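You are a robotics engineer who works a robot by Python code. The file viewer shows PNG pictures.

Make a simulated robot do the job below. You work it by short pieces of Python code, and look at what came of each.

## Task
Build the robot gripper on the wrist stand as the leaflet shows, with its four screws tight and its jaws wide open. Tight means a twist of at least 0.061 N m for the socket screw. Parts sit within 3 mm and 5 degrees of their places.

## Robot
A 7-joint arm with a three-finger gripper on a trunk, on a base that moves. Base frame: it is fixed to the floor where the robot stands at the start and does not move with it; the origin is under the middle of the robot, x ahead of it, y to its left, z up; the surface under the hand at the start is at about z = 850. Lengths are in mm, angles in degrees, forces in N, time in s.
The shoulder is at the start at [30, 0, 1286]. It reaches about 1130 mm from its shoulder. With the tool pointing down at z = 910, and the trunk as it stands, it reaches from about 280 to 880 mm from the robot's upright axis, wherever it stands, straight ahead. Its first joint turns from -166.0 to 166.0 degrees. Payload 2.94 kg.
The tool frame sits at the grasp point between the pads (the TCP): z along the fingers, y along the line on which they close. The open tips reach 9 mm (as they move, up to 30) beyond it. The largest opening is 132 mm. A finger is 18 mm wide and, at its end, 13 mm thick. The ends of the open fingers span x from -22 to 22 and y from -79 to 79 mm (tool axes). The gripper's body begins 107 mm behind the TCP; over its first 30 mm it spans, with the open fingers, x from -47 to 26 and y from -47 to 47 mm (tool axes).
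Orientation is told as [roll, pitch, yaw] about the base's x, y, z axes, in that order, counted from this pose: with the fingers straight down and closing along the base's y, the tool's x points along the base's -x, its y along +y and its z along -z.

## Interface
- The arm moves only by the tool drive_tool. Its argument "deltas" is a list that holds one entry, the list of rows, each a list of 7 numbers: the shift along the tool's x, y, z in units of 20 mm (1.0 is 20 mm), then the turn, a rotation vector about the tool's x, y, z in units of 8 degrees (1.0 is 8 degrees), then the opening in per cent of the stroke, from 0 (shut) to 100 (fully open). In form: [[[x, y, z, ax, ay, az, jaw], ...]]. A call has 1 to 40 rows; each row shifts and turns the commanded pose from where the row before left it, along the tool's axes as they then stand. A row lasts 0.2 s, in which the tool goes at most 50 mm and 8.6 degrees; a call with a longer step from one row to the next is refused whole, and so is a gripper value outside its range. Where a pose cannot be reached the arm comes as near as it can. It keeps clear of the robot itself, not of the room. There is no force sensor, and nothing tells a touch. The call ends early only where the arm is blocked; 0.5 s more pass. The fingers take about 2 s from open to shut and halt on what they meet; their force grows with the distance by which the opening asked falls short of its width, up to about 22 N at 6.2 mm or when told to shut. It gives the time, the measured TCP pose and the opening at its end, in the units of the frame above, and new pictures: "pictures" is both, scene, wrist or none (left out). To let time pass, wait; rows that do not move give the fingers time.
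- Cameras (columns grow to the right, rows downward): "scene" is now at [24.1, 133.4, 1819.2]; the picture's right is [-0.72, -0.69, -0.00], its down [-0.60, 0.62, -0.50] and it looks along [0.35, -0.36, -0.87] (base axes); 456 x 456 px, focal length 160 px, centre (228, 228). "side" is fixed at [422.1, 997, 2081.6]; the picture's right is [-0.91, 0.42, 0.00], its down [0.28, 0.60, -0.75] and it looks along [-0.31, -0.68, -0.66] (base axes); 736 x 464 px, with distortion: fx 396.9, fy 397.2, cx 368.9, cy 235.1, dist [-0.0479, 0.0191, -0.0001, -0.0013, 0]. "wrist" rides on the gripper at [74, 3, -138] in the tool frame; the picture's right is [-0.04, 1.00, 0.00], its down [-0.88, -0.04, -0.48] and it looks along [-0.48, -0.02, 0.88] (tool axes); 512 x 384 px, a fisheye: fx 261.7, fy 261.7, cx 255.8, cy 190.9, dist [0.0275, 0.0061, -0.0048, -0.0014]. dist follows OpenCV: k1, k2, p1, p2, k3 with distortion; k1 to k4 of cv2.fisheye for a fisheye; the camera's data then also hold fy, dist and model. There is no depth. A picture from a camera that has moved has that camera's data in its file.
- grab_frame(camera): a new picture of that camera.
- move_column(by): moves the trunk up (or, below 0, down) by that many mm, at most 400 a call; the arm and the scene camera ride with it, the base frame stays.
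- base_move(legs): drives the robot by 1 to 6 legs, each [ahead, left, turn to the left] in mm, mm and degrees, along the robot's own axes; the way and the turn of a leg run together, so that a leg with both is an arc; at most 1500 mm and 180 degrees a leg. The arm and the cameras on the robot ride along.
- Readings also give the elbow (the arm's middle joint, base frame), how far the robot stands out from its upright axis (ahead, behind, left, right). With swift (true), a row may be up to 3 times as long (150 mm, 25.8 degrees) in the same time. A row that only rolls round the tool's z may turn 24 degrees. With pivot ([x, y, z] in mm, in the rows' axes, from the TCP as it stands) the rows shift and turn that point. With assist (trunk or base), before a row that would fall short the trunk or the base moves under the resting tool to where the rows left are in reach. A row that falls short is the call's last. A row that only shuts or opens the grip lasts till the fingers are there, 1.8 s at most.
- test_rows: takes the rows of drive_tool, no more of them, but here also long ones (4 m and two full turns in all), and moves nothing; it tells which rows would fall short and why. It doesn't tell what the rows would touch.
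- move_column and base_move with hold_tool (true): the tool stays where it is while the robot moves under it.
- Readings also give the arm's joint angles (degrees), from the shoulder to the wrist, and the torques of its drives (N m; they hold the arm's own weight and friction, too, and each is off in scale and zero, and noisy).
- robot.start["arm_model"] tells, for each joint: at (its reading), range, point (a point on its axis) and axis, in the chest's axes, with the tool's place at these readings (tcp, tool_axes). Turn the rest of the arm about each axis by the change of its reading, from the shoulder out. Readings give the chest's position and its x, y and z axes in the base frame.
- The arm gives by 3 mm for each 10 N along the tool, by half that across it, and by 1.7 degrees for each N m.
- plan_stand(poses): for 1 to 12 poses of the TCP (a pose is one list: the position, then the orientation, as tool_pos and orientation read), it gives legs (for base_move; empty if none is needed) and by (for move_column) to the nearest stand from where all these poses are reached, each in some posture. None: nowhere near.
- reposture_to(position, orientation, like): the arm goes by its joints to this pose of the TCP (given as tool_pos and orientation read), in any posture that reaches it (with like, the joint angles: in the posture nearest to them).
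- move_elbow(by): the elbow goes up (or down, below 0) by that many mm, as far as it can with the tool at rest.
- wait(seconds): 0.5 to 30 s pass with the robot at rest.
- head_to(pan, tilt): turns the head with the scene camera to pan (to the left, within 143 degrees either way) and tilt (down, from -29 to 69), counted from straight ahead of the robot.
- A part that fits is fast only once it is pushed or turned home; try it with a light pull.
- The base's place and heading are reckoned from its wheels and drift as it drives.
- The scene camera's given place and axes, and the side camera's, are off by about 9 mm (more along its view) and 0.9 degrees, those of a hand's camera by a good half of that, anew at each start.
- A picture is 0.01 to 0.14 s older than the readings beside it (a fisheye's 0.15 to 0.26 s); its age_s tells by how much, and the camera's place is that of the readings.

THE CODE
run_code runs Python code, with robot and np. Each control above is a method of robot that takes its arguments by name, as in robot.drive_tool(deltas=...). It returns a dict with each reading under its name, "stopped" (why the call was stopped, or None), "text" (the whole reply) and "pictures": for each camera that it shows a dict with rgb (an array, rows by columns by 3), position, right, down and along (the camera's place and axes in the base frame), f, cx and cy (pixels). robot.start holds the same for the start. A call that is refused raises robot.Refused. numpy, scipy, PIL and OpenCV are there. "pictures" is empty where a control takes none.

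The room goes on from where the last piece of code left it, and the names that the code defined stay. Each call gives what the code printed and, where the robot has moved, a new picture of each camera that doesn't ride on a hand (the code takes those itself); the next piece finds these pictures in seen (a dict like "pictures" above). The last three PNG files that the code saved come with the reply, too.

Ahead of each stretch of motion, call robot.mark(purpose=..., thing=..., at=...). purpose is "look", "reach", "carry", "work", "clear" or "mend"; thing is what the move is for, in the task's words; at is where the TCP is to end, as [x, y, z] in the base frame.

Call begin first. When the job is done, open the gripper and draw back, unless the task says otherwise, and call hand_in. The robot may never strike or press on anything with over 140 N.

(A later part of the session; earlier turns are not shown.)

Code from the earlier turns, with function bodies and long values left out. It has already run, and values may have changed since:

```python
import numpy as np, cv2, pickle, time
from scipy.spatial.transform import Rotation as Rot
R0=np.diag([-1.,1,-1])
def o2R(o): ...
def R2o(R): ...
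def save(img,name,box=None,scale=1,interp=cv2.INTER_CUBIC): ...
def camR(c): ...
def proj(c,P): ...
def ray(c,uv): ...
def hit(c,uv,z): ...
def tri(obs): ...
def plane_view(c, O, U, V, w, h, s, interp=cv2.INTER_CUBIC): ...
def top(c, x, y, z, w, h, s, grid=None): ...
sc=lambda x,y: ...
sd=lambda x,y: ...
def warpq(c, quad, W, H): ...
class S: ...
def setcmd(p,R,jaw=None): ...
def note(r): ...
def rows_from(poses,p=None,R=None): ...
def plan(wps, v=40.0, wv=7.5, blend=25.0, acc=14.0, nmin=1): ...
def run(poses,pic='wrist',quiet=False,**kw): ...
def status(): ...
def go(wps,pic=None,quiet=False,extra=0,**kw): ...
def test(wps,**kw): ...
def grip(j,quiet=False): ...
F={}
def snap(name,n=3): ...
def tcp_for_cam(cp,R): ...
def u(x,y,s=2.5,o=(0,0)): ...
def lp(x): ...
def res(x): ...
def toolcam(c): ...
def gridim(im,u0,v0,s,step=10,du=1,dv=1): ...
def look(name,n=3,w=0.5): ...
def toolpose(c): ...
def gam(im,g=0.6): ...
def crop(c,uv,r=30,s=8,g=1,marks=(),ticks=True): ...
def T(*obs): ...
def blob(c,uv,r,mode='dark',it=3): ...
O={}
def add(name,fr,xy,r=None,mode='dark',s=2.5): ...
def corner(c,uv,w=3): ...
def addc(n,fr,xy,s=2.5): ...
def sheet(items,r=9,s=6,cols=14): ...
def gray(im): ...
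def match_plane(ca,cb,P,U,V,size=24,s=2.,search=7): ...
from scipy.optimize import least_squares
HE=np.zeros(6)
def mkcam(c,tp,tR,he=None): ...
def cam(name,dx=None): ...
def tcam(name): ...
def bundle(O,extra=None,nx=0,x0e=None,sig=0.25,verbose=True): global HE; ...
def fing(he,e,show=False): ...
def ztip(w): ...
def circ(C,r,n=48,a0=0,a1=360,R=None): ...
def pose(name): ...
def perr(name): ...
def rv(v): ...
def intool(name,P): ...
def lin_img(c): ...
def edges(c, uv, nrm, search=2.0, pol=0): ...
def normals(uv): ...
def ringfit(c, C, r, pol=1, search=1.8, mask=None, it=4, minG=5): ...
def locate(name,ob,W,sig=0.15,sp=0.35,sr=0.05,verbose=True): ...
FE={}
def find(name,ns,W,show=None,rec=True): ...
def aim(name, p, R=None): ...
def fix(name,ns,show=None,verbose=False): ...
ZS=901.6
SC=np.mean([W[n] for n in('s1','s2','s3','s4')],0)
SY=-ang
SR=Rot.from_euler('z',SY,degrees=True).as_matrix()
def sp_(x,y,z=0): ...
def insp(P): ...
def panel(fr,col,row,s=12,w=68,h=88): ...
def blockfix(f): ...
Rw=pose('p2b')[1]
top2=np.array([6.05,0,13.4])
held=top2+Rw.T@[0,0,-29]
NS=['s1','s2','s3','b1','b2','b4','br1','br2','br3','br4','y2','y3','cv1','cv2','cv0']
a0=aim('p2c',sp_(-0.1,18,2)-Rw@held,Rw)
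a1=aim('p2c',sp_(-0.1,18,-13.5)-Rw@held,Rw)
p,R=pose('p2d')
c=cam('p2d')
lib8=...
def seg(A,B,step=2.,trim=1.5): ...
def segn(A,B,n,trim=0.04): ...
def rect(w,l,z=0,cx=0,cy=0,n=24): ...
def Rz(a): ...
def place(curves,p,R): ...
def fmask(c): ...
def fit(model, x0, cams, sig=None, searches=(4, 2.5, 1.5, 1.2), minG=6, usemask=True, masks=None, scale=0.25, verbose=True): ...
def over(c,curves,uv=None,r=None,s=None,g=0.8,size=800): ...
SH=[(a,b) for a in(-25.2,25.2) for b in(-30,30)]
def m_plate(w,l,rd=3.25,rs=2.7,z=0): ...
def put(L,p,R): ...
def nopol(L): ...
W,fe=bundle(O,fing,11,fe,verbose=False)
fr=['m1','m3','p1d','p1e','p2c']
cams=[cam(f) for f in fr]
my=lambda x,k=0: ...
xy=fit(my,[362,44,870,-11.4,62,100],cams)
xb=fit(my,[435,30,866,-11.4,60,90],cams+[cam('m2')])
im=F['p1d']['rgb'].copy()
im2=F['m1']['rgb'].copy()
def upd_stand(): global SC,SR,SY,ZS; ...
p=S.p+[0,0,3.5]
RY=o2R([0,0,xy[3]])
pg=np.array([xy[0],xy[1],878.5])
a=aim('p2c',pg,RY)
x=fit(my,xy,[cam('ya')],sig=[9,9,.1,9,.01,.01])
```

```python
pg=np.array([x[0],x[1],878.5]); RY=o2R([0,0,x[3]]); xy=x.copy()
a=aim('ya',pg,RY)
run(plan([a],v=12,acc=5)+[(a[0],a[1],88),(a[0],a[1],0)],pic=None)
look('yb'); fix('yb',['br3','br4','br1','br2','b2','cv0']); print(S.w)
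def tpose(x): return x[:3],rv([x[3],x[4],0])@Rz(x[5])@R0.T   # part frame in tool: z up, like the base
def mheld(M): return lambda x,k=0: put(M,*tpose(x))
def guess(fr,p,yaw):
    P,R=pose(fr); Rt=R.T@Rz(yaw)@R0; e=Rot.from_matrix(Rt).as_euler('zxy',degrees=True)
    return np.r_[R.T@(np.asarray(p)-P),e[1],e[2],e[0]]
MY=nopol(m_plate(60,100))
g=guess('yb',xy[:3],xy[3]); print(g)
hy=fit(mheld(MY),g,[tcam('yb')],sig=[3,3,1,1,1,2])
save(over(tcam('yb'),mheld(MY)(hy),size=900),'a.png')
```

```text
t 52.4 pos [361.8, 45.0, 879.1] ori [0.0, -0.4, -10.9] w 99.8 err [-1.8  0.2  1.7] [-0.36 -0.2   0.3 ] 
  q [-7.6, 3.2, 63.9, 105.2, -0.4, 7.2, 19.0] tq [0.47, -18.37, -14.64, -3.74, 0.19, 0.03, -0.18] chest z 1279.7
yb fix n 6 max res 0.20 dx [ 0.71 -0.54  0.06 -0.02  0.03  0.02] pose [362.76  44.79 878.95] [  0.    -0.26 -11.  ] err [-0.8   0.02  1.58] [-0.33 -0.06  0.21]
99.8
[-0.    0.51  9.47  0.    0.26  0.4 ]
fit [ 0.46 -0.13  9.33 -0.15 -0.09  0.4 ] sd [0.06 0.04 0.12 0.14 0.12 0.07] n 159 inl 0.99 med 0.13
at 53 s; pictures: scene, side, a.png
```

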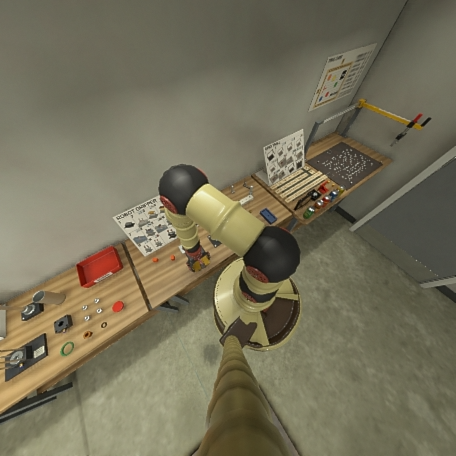

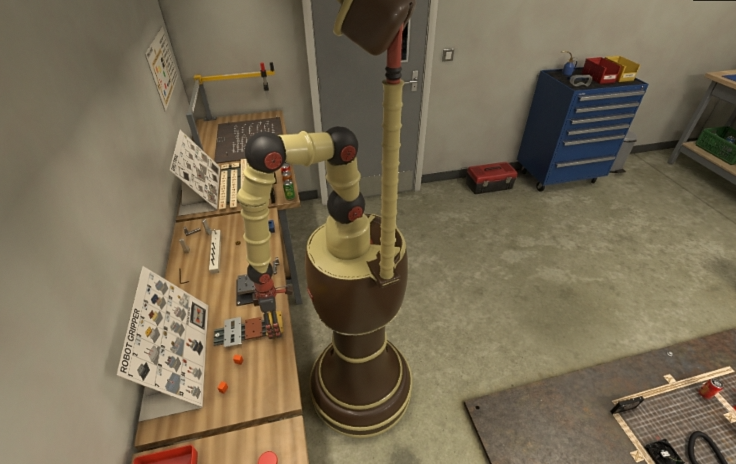

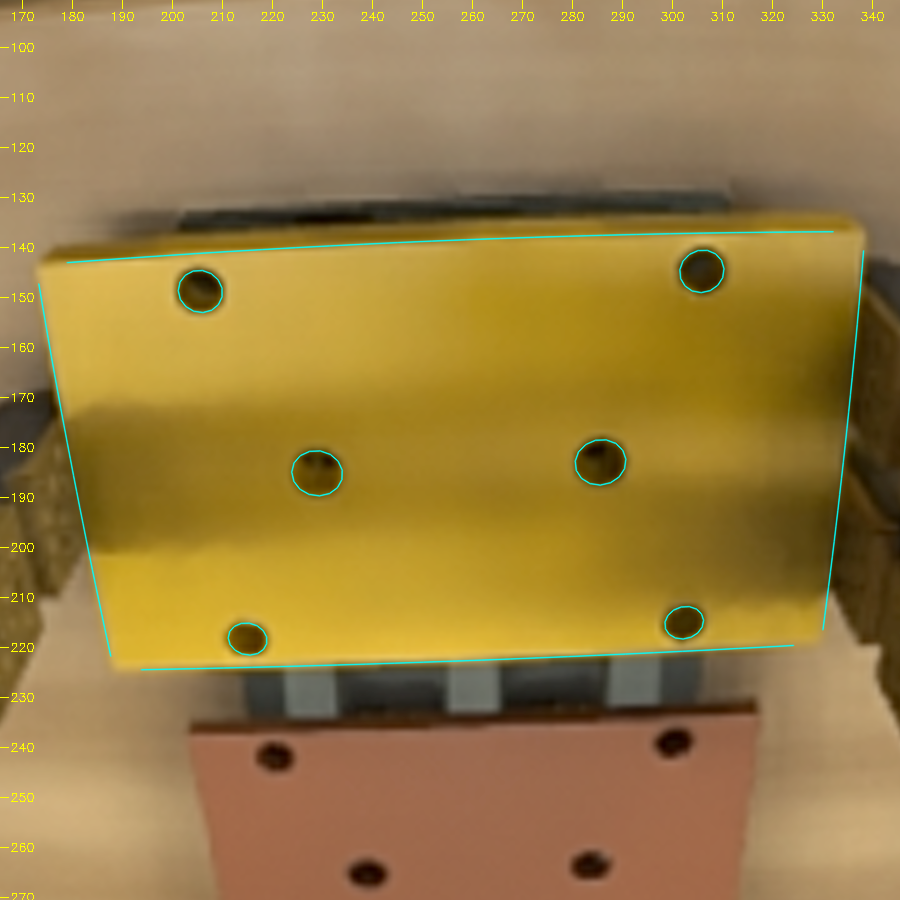

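```python
def toolfor(h,p,R):
    # tool pose that puts the held part (in-tool pose h) at world pose (p,R)
    t,Q=tpose(h); Rt=R@Q.T; return np.asarray(p)-Rt@t,Rt
def where(fr,h):
    P,R=pose(fr); t,Q=tpose(h); return insp(P+R@t),Rot.from_matrix(SR.T@R@Q).as_euler('xyz',degrees=True)
pg,Rg=toolfor(hy,sp_(0,0,32),SR)
robot.mark(purpose='carry',thing='yellow plate',at=list(pg-[0,0,26]))
a=aim('p2c',pg,Rg); p=S.p.copy()
go([(p+[0,0,25],None),(p+[8,-35,85],None),(a[0]+[0,0,24],a[1]),(a[0],None)],v=30,acc=8,blend=16,extra=1)
look('yc'); hy=fit(mheld(MY),hy,[tcam('yc')],sig=[3,3,1,1,1,2])
c=cam('yc'); save(crop(c,(256,165),100,5,0.9,[proj(c,circ(W[n],FE[n][0])) for n in('b1','b2','b3','b4','s1','s2')]+[proj(c,circ(sp_(0,b,21),3)) for b in(-18,18)]),'a.png'); save(c['rgb'],'b.png',None,2)
```

```text
t 56.6 pos [411.3, -169.1, 942.8] ori [-0.4, 0.1, -11.1] w 99.8 err [-0.4  0.2  1.7] [-0.08  0.01 -0.05] 
  q [23.8, 3.8, 54.4, 101.0, -1.0, 20.6, -11.9] tq [-0.33, -22.19, -17.88, -7.7, -0.05, 0.0, -0.05] chest z 1277.8
fit [ 0.44 -0.15  9.4  -0.24  0.05  0.4 ] sd [0.06 0.03 0.12 0.14 0.12 0.07] n 158 inl 0.95 med 0.12
at 57 s; pictures: scene, side, a.png, b.png
```

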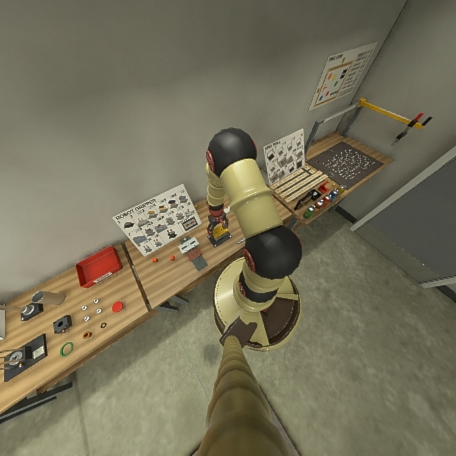

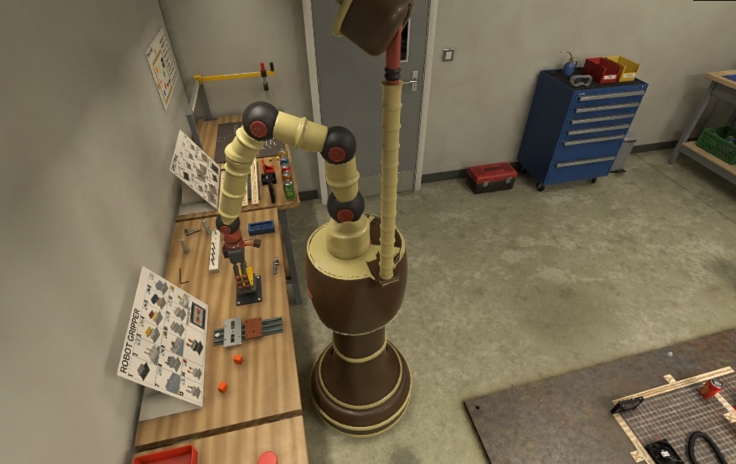

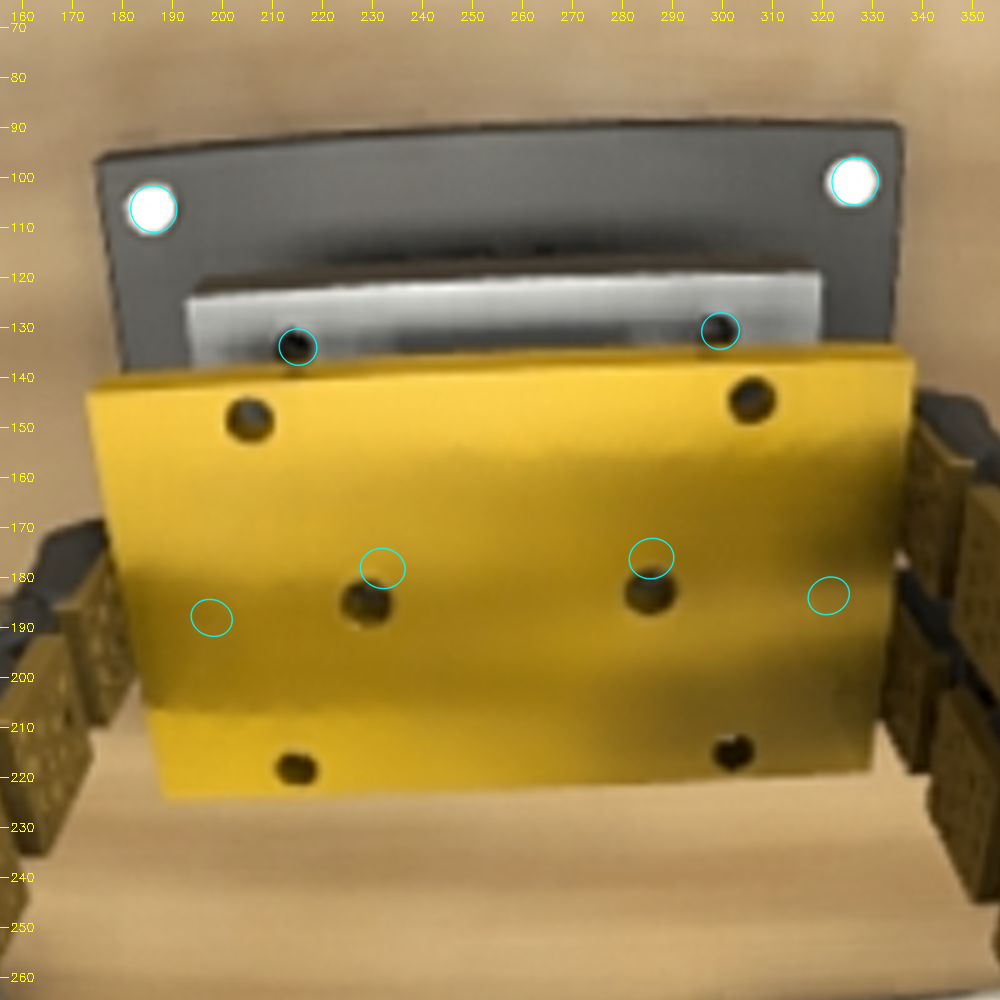

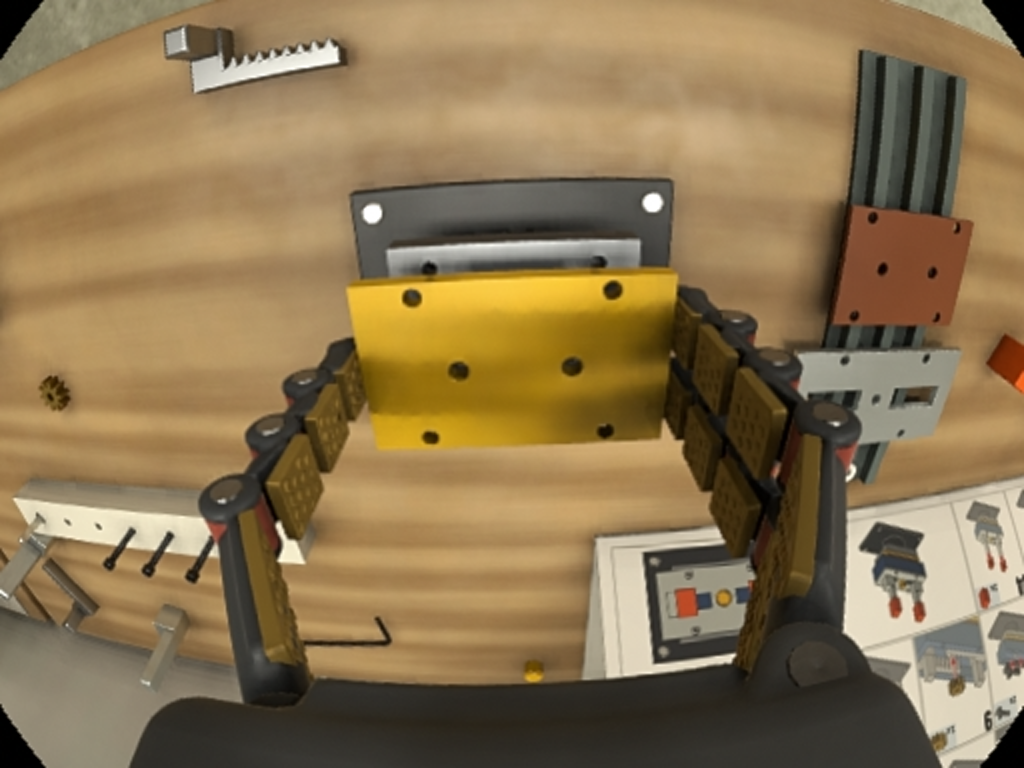

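```python
fix('yc',['b1','b2','s1','s2','br1','br2','br3','br4','cv1','cv2','cv0'],verbose=True); print(where('yc',hy))
a0=aim('yc',*toolfor(hy,sp_(0,0,29),SR)); a1=aim('yc',*toolfor(hy,sp_(0,0,18),SR))
go([a0,a1],v=3,acc=2,blend=0,extra=1)
look('yd'); h2=fit(mheld(MY),hy,[tcam('yd')],sig=[3,3,1,1,1,2]); fix('yd',['b1','b2','br1','br2','br3','br4','cv2','cv0']); print(where('yd',h2))
c=cam('yd'); save(crop(c,(256,165),100,5,0.9,[proj(c,circ(sp_(0,b,21),3)) for b in(-18,18)]),'a.png')
```

```text
yc dx [ 0.03  0.56 -0.03 -0.01 -0.01  0.03] res {'b1': 0.11, 'b2': 0.04, 's1': 0.14, 'br1': 0.04, 'br2': 0.09, 'br3': 0.01, 'br4': 0.05, 'cv1': 0.08, 'cv2': 0.07, 'cv0': 0.13}
yc dx [ 0.03  0.56 -0.03 -0.01 -0.01  0.03] res {'b1': 0.11, 'b2': 0.04, 's1': 0.13, 'br1': 0.04, 'br2': 0.09, 'br3': 0.01, 'br4': 0.05, 'cv1': 0.08, 'cv2': 0.07, 'cv0': 0.13}
yc fix n 10 max res 0.13 dx [ 0.03  0.56 -0.03 -0.01 -0.01  0.03] pose [ 411.15 -168.42  942.05] [ -0.36   0.12 -10.99] err [-0.54  0.87  0.96] [-0.04  0.02  0.06]
(array([-0.2 , -0.65, 31.07]), array([-0.13,  0.17,  0.04]))
t 58.6 pos [412.8, -167.4, 929.1] ori [-0.4, 0.1, -11.0] w 99.8 err [0.8 1.3 1.1] [-0.17  0.2   0.09] 
  q [23.7, 5.2, 55.2, 100.1, -1.0, 19.4, -11.8] tq [-0.34, -22.05, -18.83, -6.64, 0.15, 0.1, -0.05] chest z 1277.8
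fit [ 0.46 -0.22  9.32 -0.5   0.02  0.33] sd [0.06 0.04 0.12 0.15 0.12 0.07] n 149 inl 0.92 med 0.17
yd fix n 8 max res 0.08 dx [-0.61 -0.12  0.1  -0.01  0.01  0.06] pose [ 411.64 -167.64  929.95] [ -0.37   0.11 -11.  ] err [-0.34  1.07  1.93] [-0.14  0.2   0.09]
(array([ 0.1 ,  0.15, 19.05]), array([0.14, 0.13, 0.11]))
at 59 s; pictures: scene, side, a.png
```

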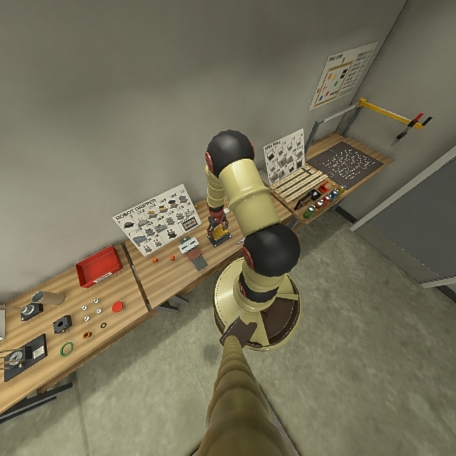

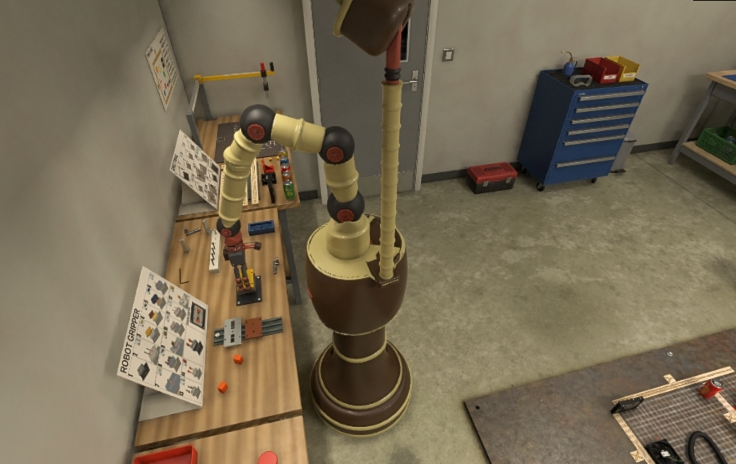

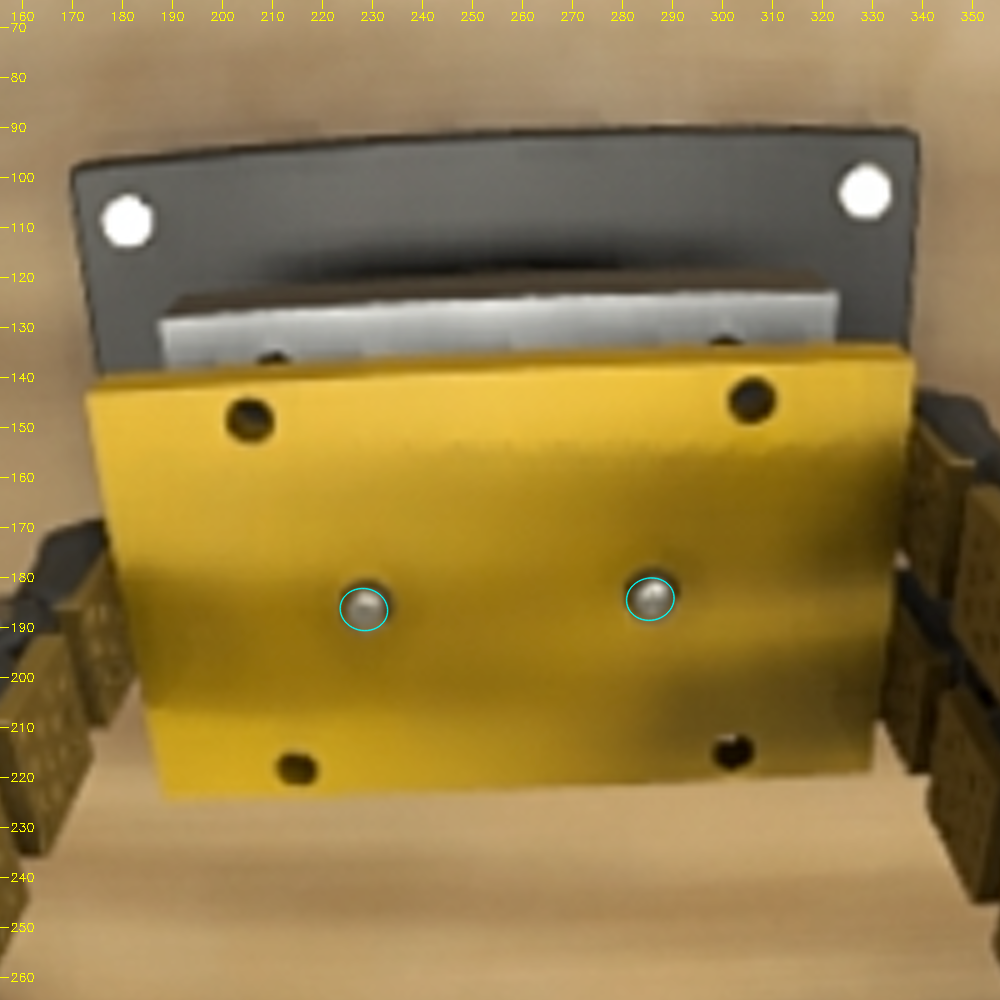

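```python
go([aim('yd',*toolfor(h2,sp_(0,0,4.5),SR))],v=4,acc=3,extra=1)
look('ye'); h2=fit(mheld(MY),hy,[tcam('ye')],sig=[3,3,1,1,1,2]); fix('ye',['b1','b2','br1','br2','br3','br4']); print(where('ye',h2))
c=cam('ye'); save(crop(c,(256,165),100,5,0.9,[proj(c,circ(sp_(0,b,21),3)) for b in(-18,18)]),'a.png')
```

```text
t 60.5 pos [413.1, -167.5, 918.1] ori [-0.3, -0.1, -11.0] w 99.8 err [1.3 1.3 4.6] [0.04 0.08 0.2 ] 
  q [23.9, 6.7, 55.7, 99.1, -0.3, 18.2, -12.6] tq [0.62, -18.65, -15.87, -6.19, -0.45, -0.42, 0.21] chest z 1276.9
fit [ 0.47 -0.12  9.38 -0.19 -0.33  0.37] sd [0.07 0.05 0.14 0.15 0.13 0.07] n 143 inl 0.92 med 0.17
ye fix n 6 max res 0.10 dx [ 0.35 -0.62  0.61  0.03 -0.01 -0.03] pose [ 412.47 -168.3   918.41] [ -0.19   0.07 -10.97] err [0.63 0.51 4.94] [0.19 0.23 0.23]
(array([ 1.05, -0.2 ,  7.44]), array([ 0.01, -0.26,  0.1 ]))
at 61 s; pictures: scene, side, a.png
```

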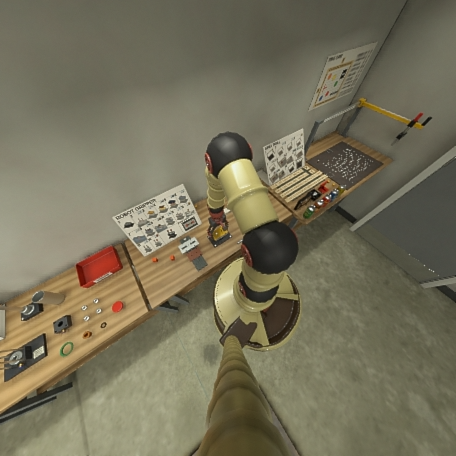

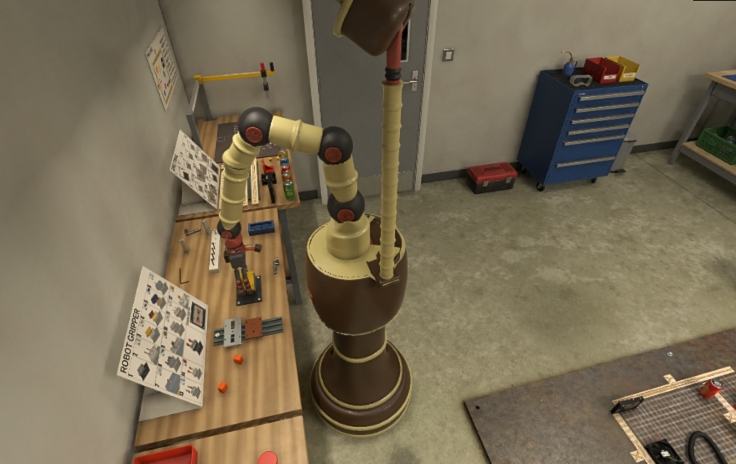

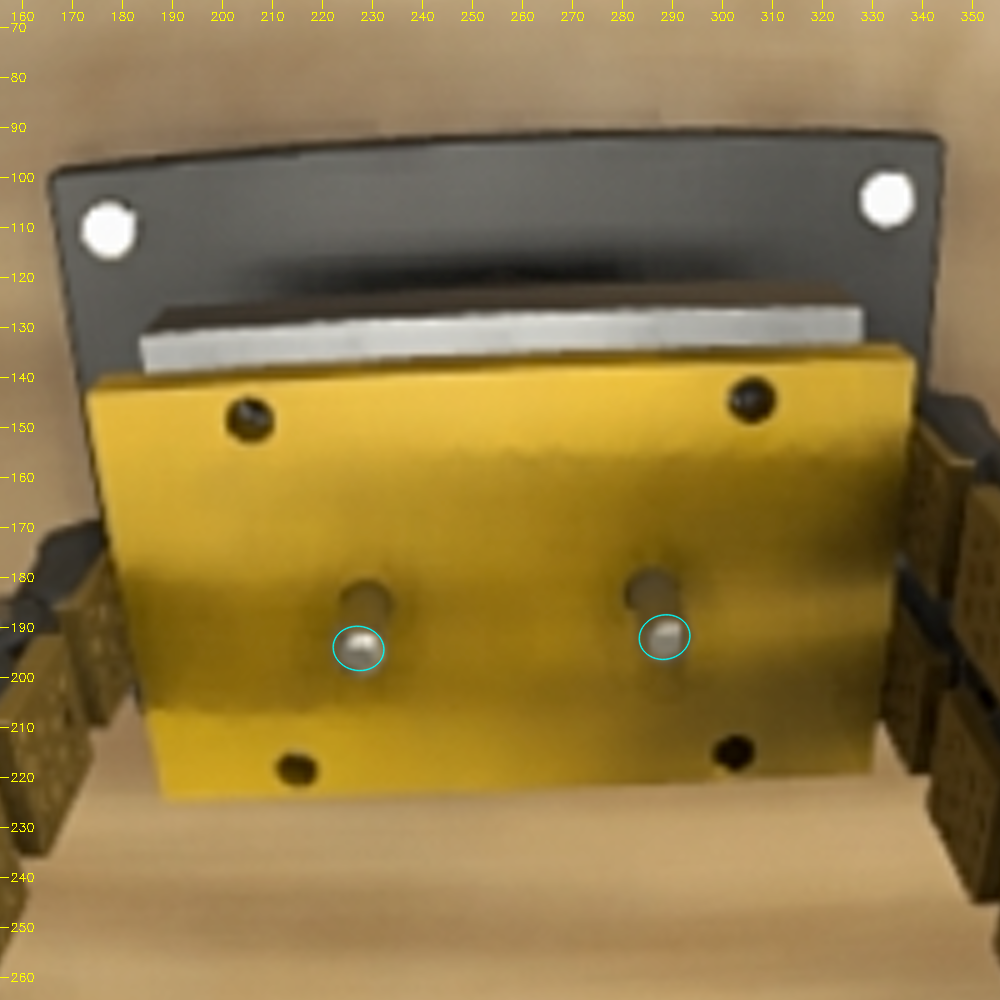

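```python
robot.mark(purpose='clear',thing='yellow plate',at=list(S.mp+[0,0,40]))
p=S.p+[0,0,2]+SR@[-0.8,0,0]
run([(p,S.R,0),(p,S.R,83)],pic=None,quiet=True)
go([(p+[0,0,42],None)],v=16,acc=8)
look('yf'); fix('yf',['b1','b2','br1','br2','br3','br4'])
def mworld(M): return lambda x,k=0: put(M,sp_(*x[:3]),SR@rv([x[3],x[4],0])@Rz(x[5]))
x=fit(mworld(MY),[0,0,6,0,0,0],[cam('yf')],sig=[3,3,3,1,1,2])
save(over(cam('yf'),mworld(MY)(x)+[circ(sp_(0,b,21),3) for b in(-18,18)],size=900),'a.png')
```

```text
t 63.6 pos [409.9, -168.7, 959.5] ori [-0.5, -0.3, -10.8] w 109.1 err [-1.2 -0.   2. ] [-0.19 -0.08  0.4 ] 
  q [23.8, 2.8, 53.6, 102.1, -1.0, 20.9, -11.9] tq [0.26, -20.1, -18.24, -7.84, 0.03, 0.04, -0.02] chest z 1285.2
yf fix n 6 max res 0.13 dx [ 0.29  0.17 -0.45 -0.01 -0.01 -0.02] pose [ 410.33 -168.17  958.89] [ -0.45  -0.29 -10.97] err [-0.72  0.48  1.42] [-0.14 -0.08  0.23]
fit [ 0.58 -0.66  7.86 -0.09  0.09 -0.05] sd [0.05 0.04 0.11 0.17 0.14 0.06] n 187 inl 0.97 med 0.13
at 64 s; pictures: scene, side, a.png
```

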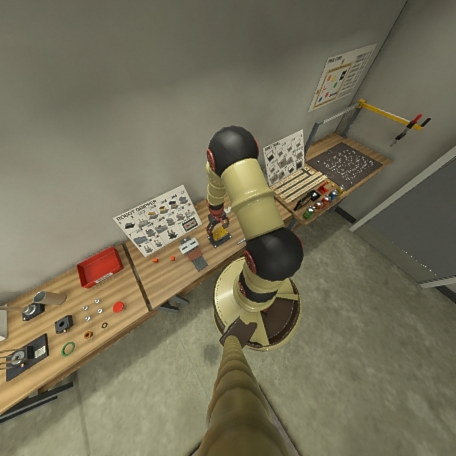

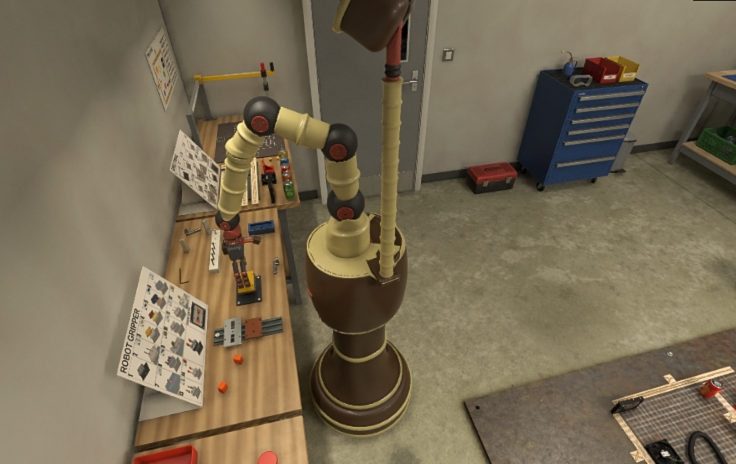

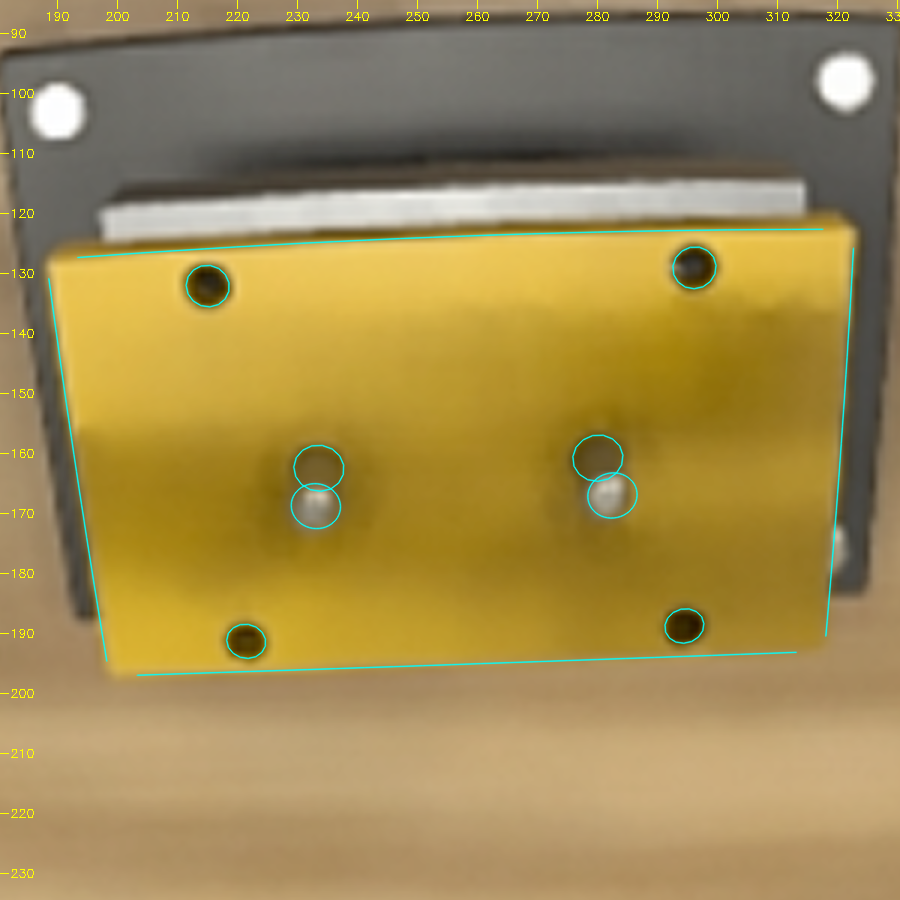

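```python
fr=['m1','m2','m3','p1d','p1e','p2c']
ms=lambda x,k=0: put(rect(x[4],x[5]),sp_(*x[:3]),SR@Rz(x[3]))
xs=fit(ms,[0,0,0,0,70,90],[cam(f) for f in fr])
save(np.hstack([over(cam('m2'),ms(xs)),over(cam('p2c'),ms(xs))]),'a.png')
# yellow thickness from the side views of it on the rails
def mt(x,k=0): return put([segn([-30,-50,-x[0]],[30,-50,-x[0]],30)],xy[:3],Rz(xy[3]))
t=fit(mt,[6],[cam(f) for f in('p1d','p1e','p2c')],searches=(2,1.2))
c=cam('ye'); 
save(np.hstack([over(cam('p1d'),mt(t)+my(xy)),crop(c,(195,135),25,16,0.8,[proj(c,q) for q in ms(xs)])]),'b.png')
```

```text
fit [ 0.08 -0.01 -0.02 -0.06 67.63 89.62] sd [0.02 0.02 0.05 0.03 0.04 0.04] n 490 inl 1.00 med 0.09
fit [6.94] sd [0.05] n 87 inl 1.00 med 0.09
at 64 s; pictures: a.png, b.png
```

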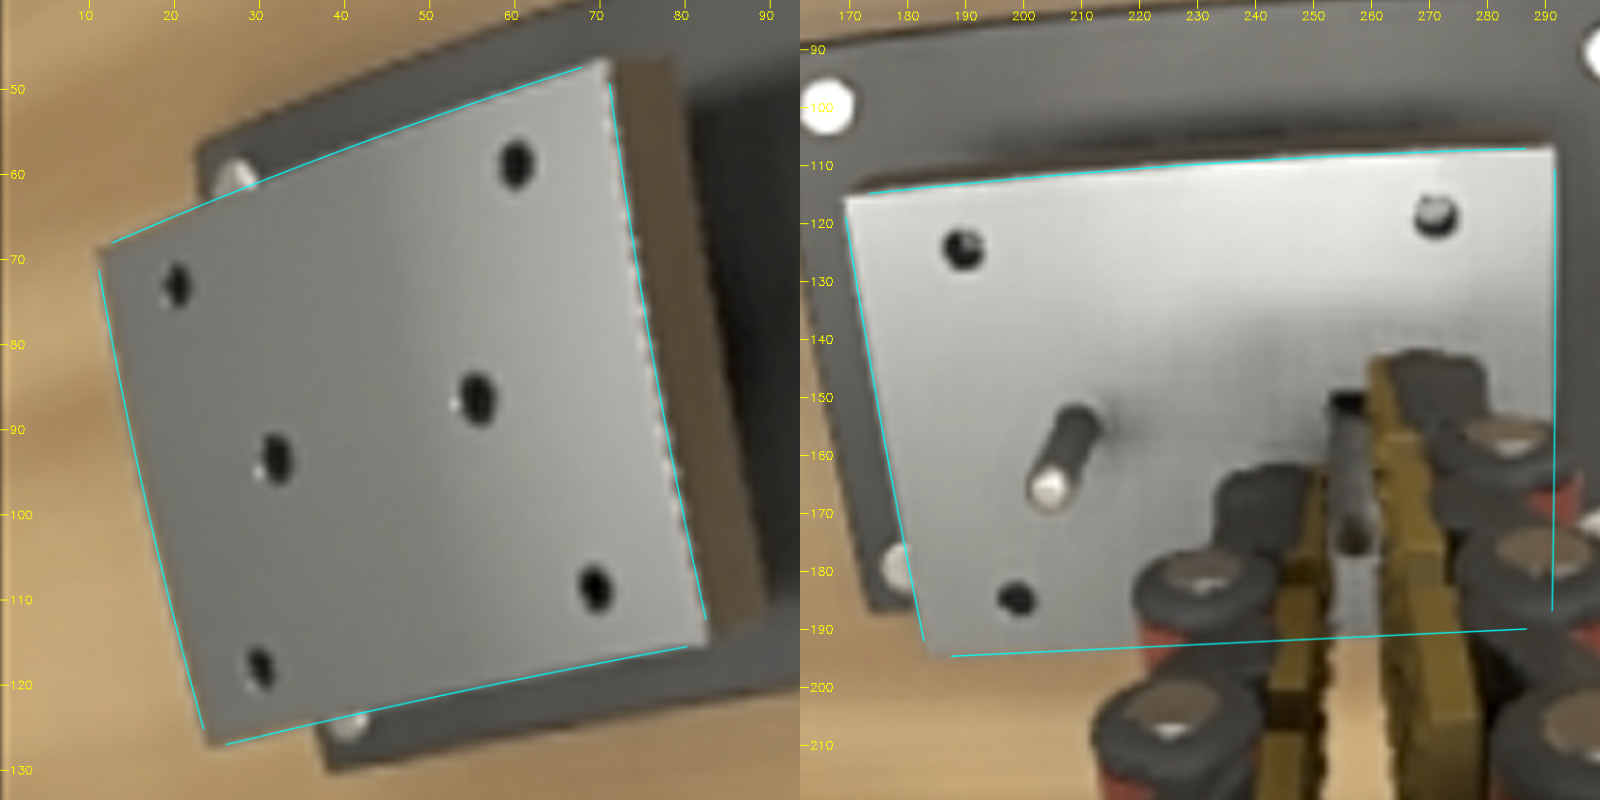

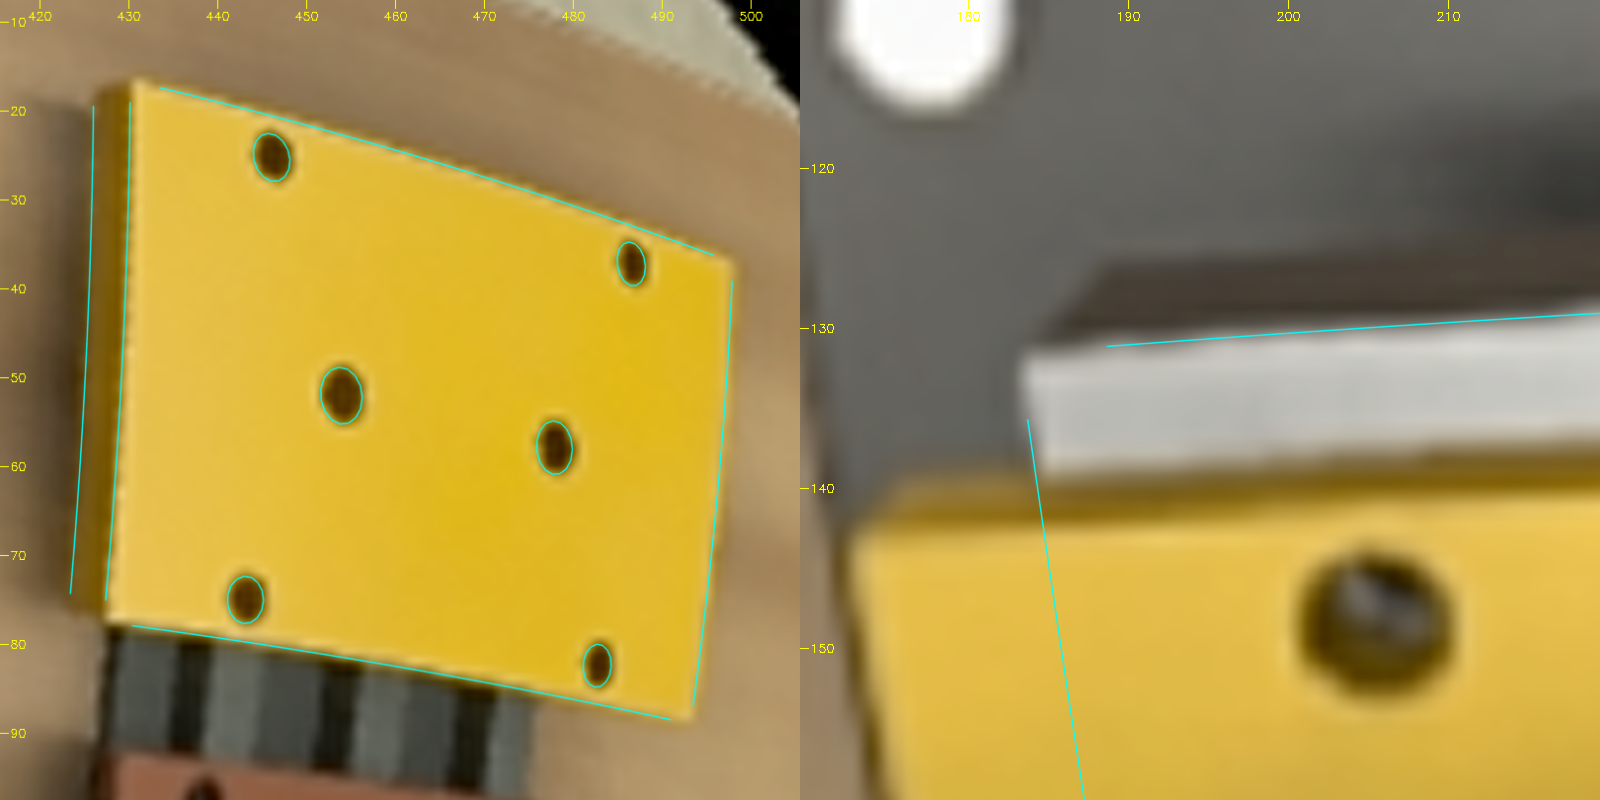

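```python
RY=o2R([0,0,xb[3]]); pg=np.array([xb[0],xb[1],884.8])
robot.mark(purpose='reach',thing='brown plate',at=list(pg))
a=aim('yb',pg,RY)
go([(a[0]+[0,-15,72],a[1],77),(a[0]+[0,0,20],None)],v=30,acc=8,blend=22,extra=1)
look('ba'); fix('ba',['br1','br2','br3','br4','cv1','cv2','cv0','b2'])
xb=fit(my,xb,[cam('ba')],sig=[9,9,.1,9,.01,.01]); print(intool('ba',xb[:3]),S.w)
pg=np.array([xb[0],xb[1],884.8]); RY=o2R([0,0,xb[3]])
a=aim('ba',pg,RY)
run(plan([a],v=10,acc=5)+[(a[0],a[1],77),(a[0],a[1],0)],pic=None)
look('bb'); fix('bb',['cv1','cv2','cv0','cv3','cv4','b2']); print(S.w)
MB=nopol(m_plate(60,86))
g=guess('bb',xb[:3],xb[3]); print(g)
hb=fit(mheld(MB),g,[tcam('bb')],sig=[3,3,1,1,1,2])
save(over(tcam('bb'),mheld(MB)(hb),r=95,size=900),'a.png')
```

```text
t 67.3 pos [435.4, 30.3, 906.7] ori [0.0, 0.1, -11.7] w 101.1 err [-1.4 -0.1  3.5] [-0.31  0.03 -0.07] 
  q [-4.1, 8.3, 56.7, 99.6, 0.4, 15.2, 15.3] tq [0.34, -21.93, -17.34, -5.91, -0.06, -0.15, -0.04] chest z 1285.0
ba fix n 8 max res 0.30 dx [ 0.1  -1.17  0.06 -0.03  0.02  0.02] pose [435.8   29.81 906.68] [  0.06   0.12 -11.59] err [-0.95 -0.59  3.47] [-0.25  0.04  0.04]
fit [436.1   30.38 866.01 -11.53  59.83  85.95] sd [0.04 0.03 0.08 0.06 0.01 0.01] n 172 inl 0.95 med 0.19
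[-0.26  0.57 40.67] 101.1
t 70.2 pos [435.8, 32.3, 884.1] ori [-0.1, 0.1, -11.6] w 85.5 err [-1.3  1.3  2.8] [-0.32  0.16 -0.03] 
  q [-4.4, 11.2, 57.8, 97.7, -0.1, 13.3, 16.0] tq [0.34, -22.06, -16.42, -5.3, 0.06, 0.09, -0.01] chest z 1285.0
bb fix n 6 max res 0.12 dx [ 0.51 -0.75  0.72 -0.01 -0.01  0.  ] pose [436.5   31.49 884.34] [ -0.08   0.13 -11.61] err [-0.56  0.52  3.  ] [-0.3   0.18 -0.03]
85.5
[ 0.13 -1.14 18.33 -0.08 -0.13 -0.07]
fit [-0.04 -0.13 18.55  0.16  0.21  0.16] sd [0.08 0.04 0.18 0.23 0.17 0.09] n 138 inl 0.88 med 0.18
at 71 s; pictures: scene, side, a.png
```

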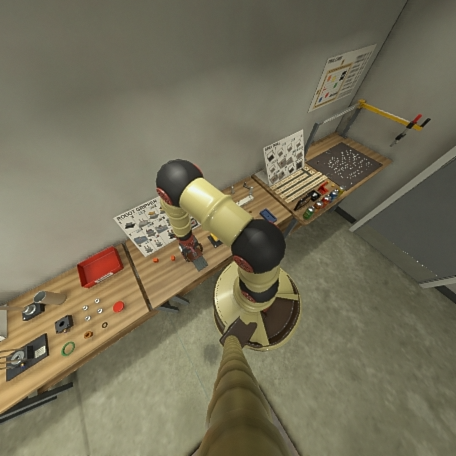

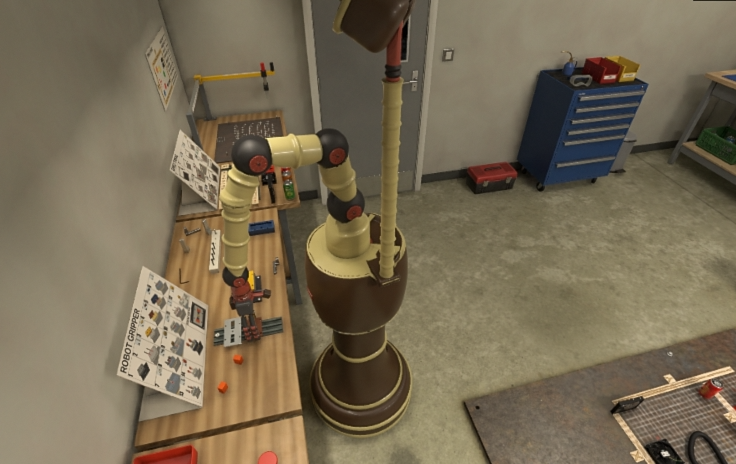

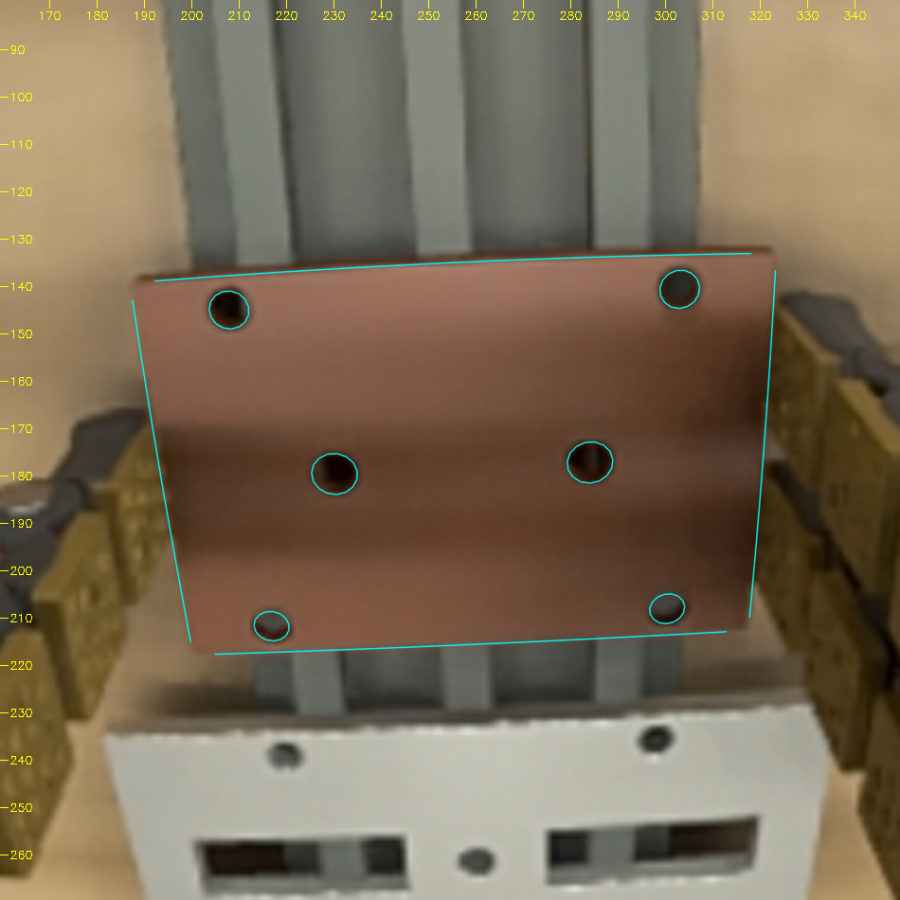

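```python
pg,Rg=toolfor(hb,sp_(0.2,-0.3,29),SR)
robot.mark(purpose='carry',thing='brown plate',at=list(pg-[0,0,15]))
a=aim('yc',pg,Rg); p=S.p.copy()
go([(p+[0,0,25],None),(p+[-5,-35,85],None),(a[0]+[0,0,20],a[1]),(a[0],None)],v=30,acc=8,blend=14,extra=1)
look('bc'); hb=fit(mheld(MB),hb,[tcam('bc')],sig=[3,3,1,1,1,2])
fix('bc',['b1','b2','cv1','cv2']); print(where('bc',hb))
c=cam('bc'); save(crop(c,(256,165),100,5,0.9,[proj(c,circ(W[n],FE[n][0])) for n in('b1','b2')]+[proj(c,circ(sp_(0,b,21),3)) for b in(-18,18)]+[proj(c,q) for q in ms(xs)]),'a.png')
```

```text
t 74.7 pos [411.1, -168.2, 950.7] ori [0.1, -0.2, -11.1] w 85.5 err [-0.5  0.8  2.5] [-0.09  0.05  0.23] 
  q [24.2, 4.7, 53.0, 102.0, 1.0, 20.1, -14.1] tq [0.55, -20.31, -17.89, -7.24, -0.01, -0.11, 0.0] chest z 1284.9
fit [ 0.09 -0.1  18.26  0.11  0.91  0.12] sd [0.1  0.04 0.21 0.2  0.18 0.09] n 143 inl 0.76 med 0.17
bc fix n 4 max res 0.09 dx [-0.01 -0.18 -0.17 -0.02  0.   -0.02] pose [ 411.17 -168.23  949.65] [  0.26  -0.19 -11.11] err [-0.4   0.81  1.47] [0.07 0.02 0.22]
(array([ 0.22, -0.26, 29.79]), array([0.14, 0.72, 0.21]))
at 75 s; pictures: scene, side, a.png
```

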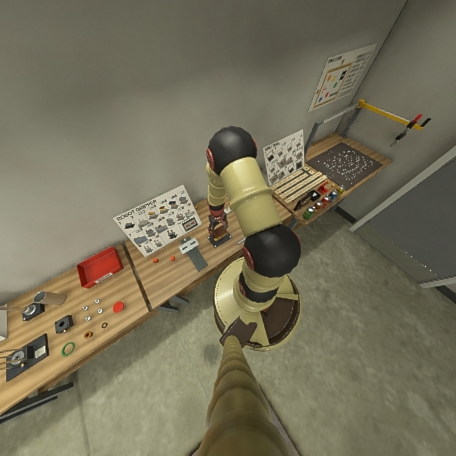

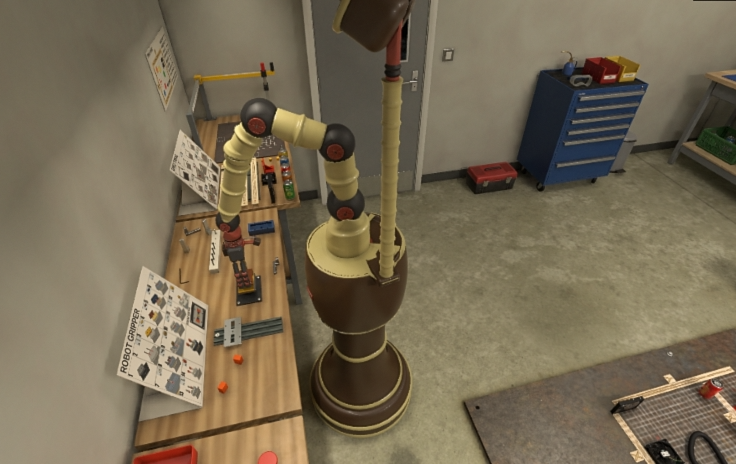

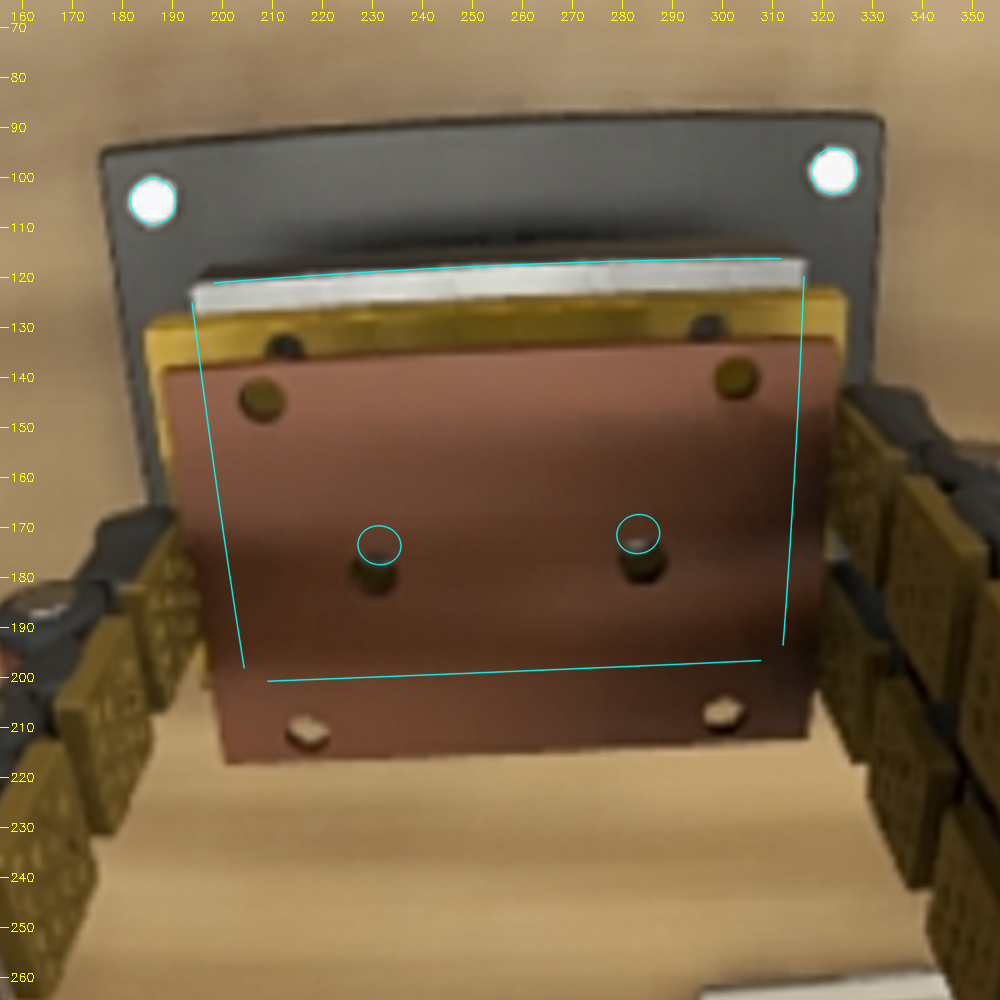

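```python
hb[3:5]=[0.1,0.3]
go([aim('bc',*toolfor(hb,sp_(0.0,-0.3,26),SR)),aim('bc',*toolfor(hb,sp_(-0.2,-0.3,14.3),SR))],v=3,acc=2,blend=0,extra=1)
look('bd'); h2=fit(mheld(MB),hb,[tcam('bd')],sig=[3,3,1,1,1,2])
fix('bd',['b1','b2','cv2']); print(where('bd',h2))
c=cam('bd'); save(crop(c,(256,165),100,5,0.9,[proj(c,circ(sp_(0,b,21),3)) for b in(-18,18)]),'a.png')
```

```text
t 76.7 pos [409.7, -168.0, 935.4] ori [0.0, -0.5, -11.4] w 85.5 err [-1.4  0.9  2.7] [-0.07 -0.15  0.14] 
  q [24.1, 6.1, 54.0, 101.2, 0.7, 18.0, -13.3] tq [-0.86, -19.19, -16.3, -6.44, 0.2, 0.09, -0.08] chest z 1285.0
fit [-0.18 -0.1  18.89  0.15  0.21  0.12] sd [0.08 0.05 0.16 0.2  0.15 0.08] n 142 inl 0.80 med 0.21
bd fix n 3 max res 0.16 dx [ 0.56 -0.55  0.01 -0.   -0.02 -0.05] pose [ 410.64 -168.16  935.65] [  0.03  -0.48 -11.54] err [-0.49  0.78  2.97] [-0.03 -0.14 -0.01]
(array([ 0.05, -0.37, 15.18]), array([-0.11, -0.26, -0.23]))
at 77 s; pictures: scene, side, a.png
```

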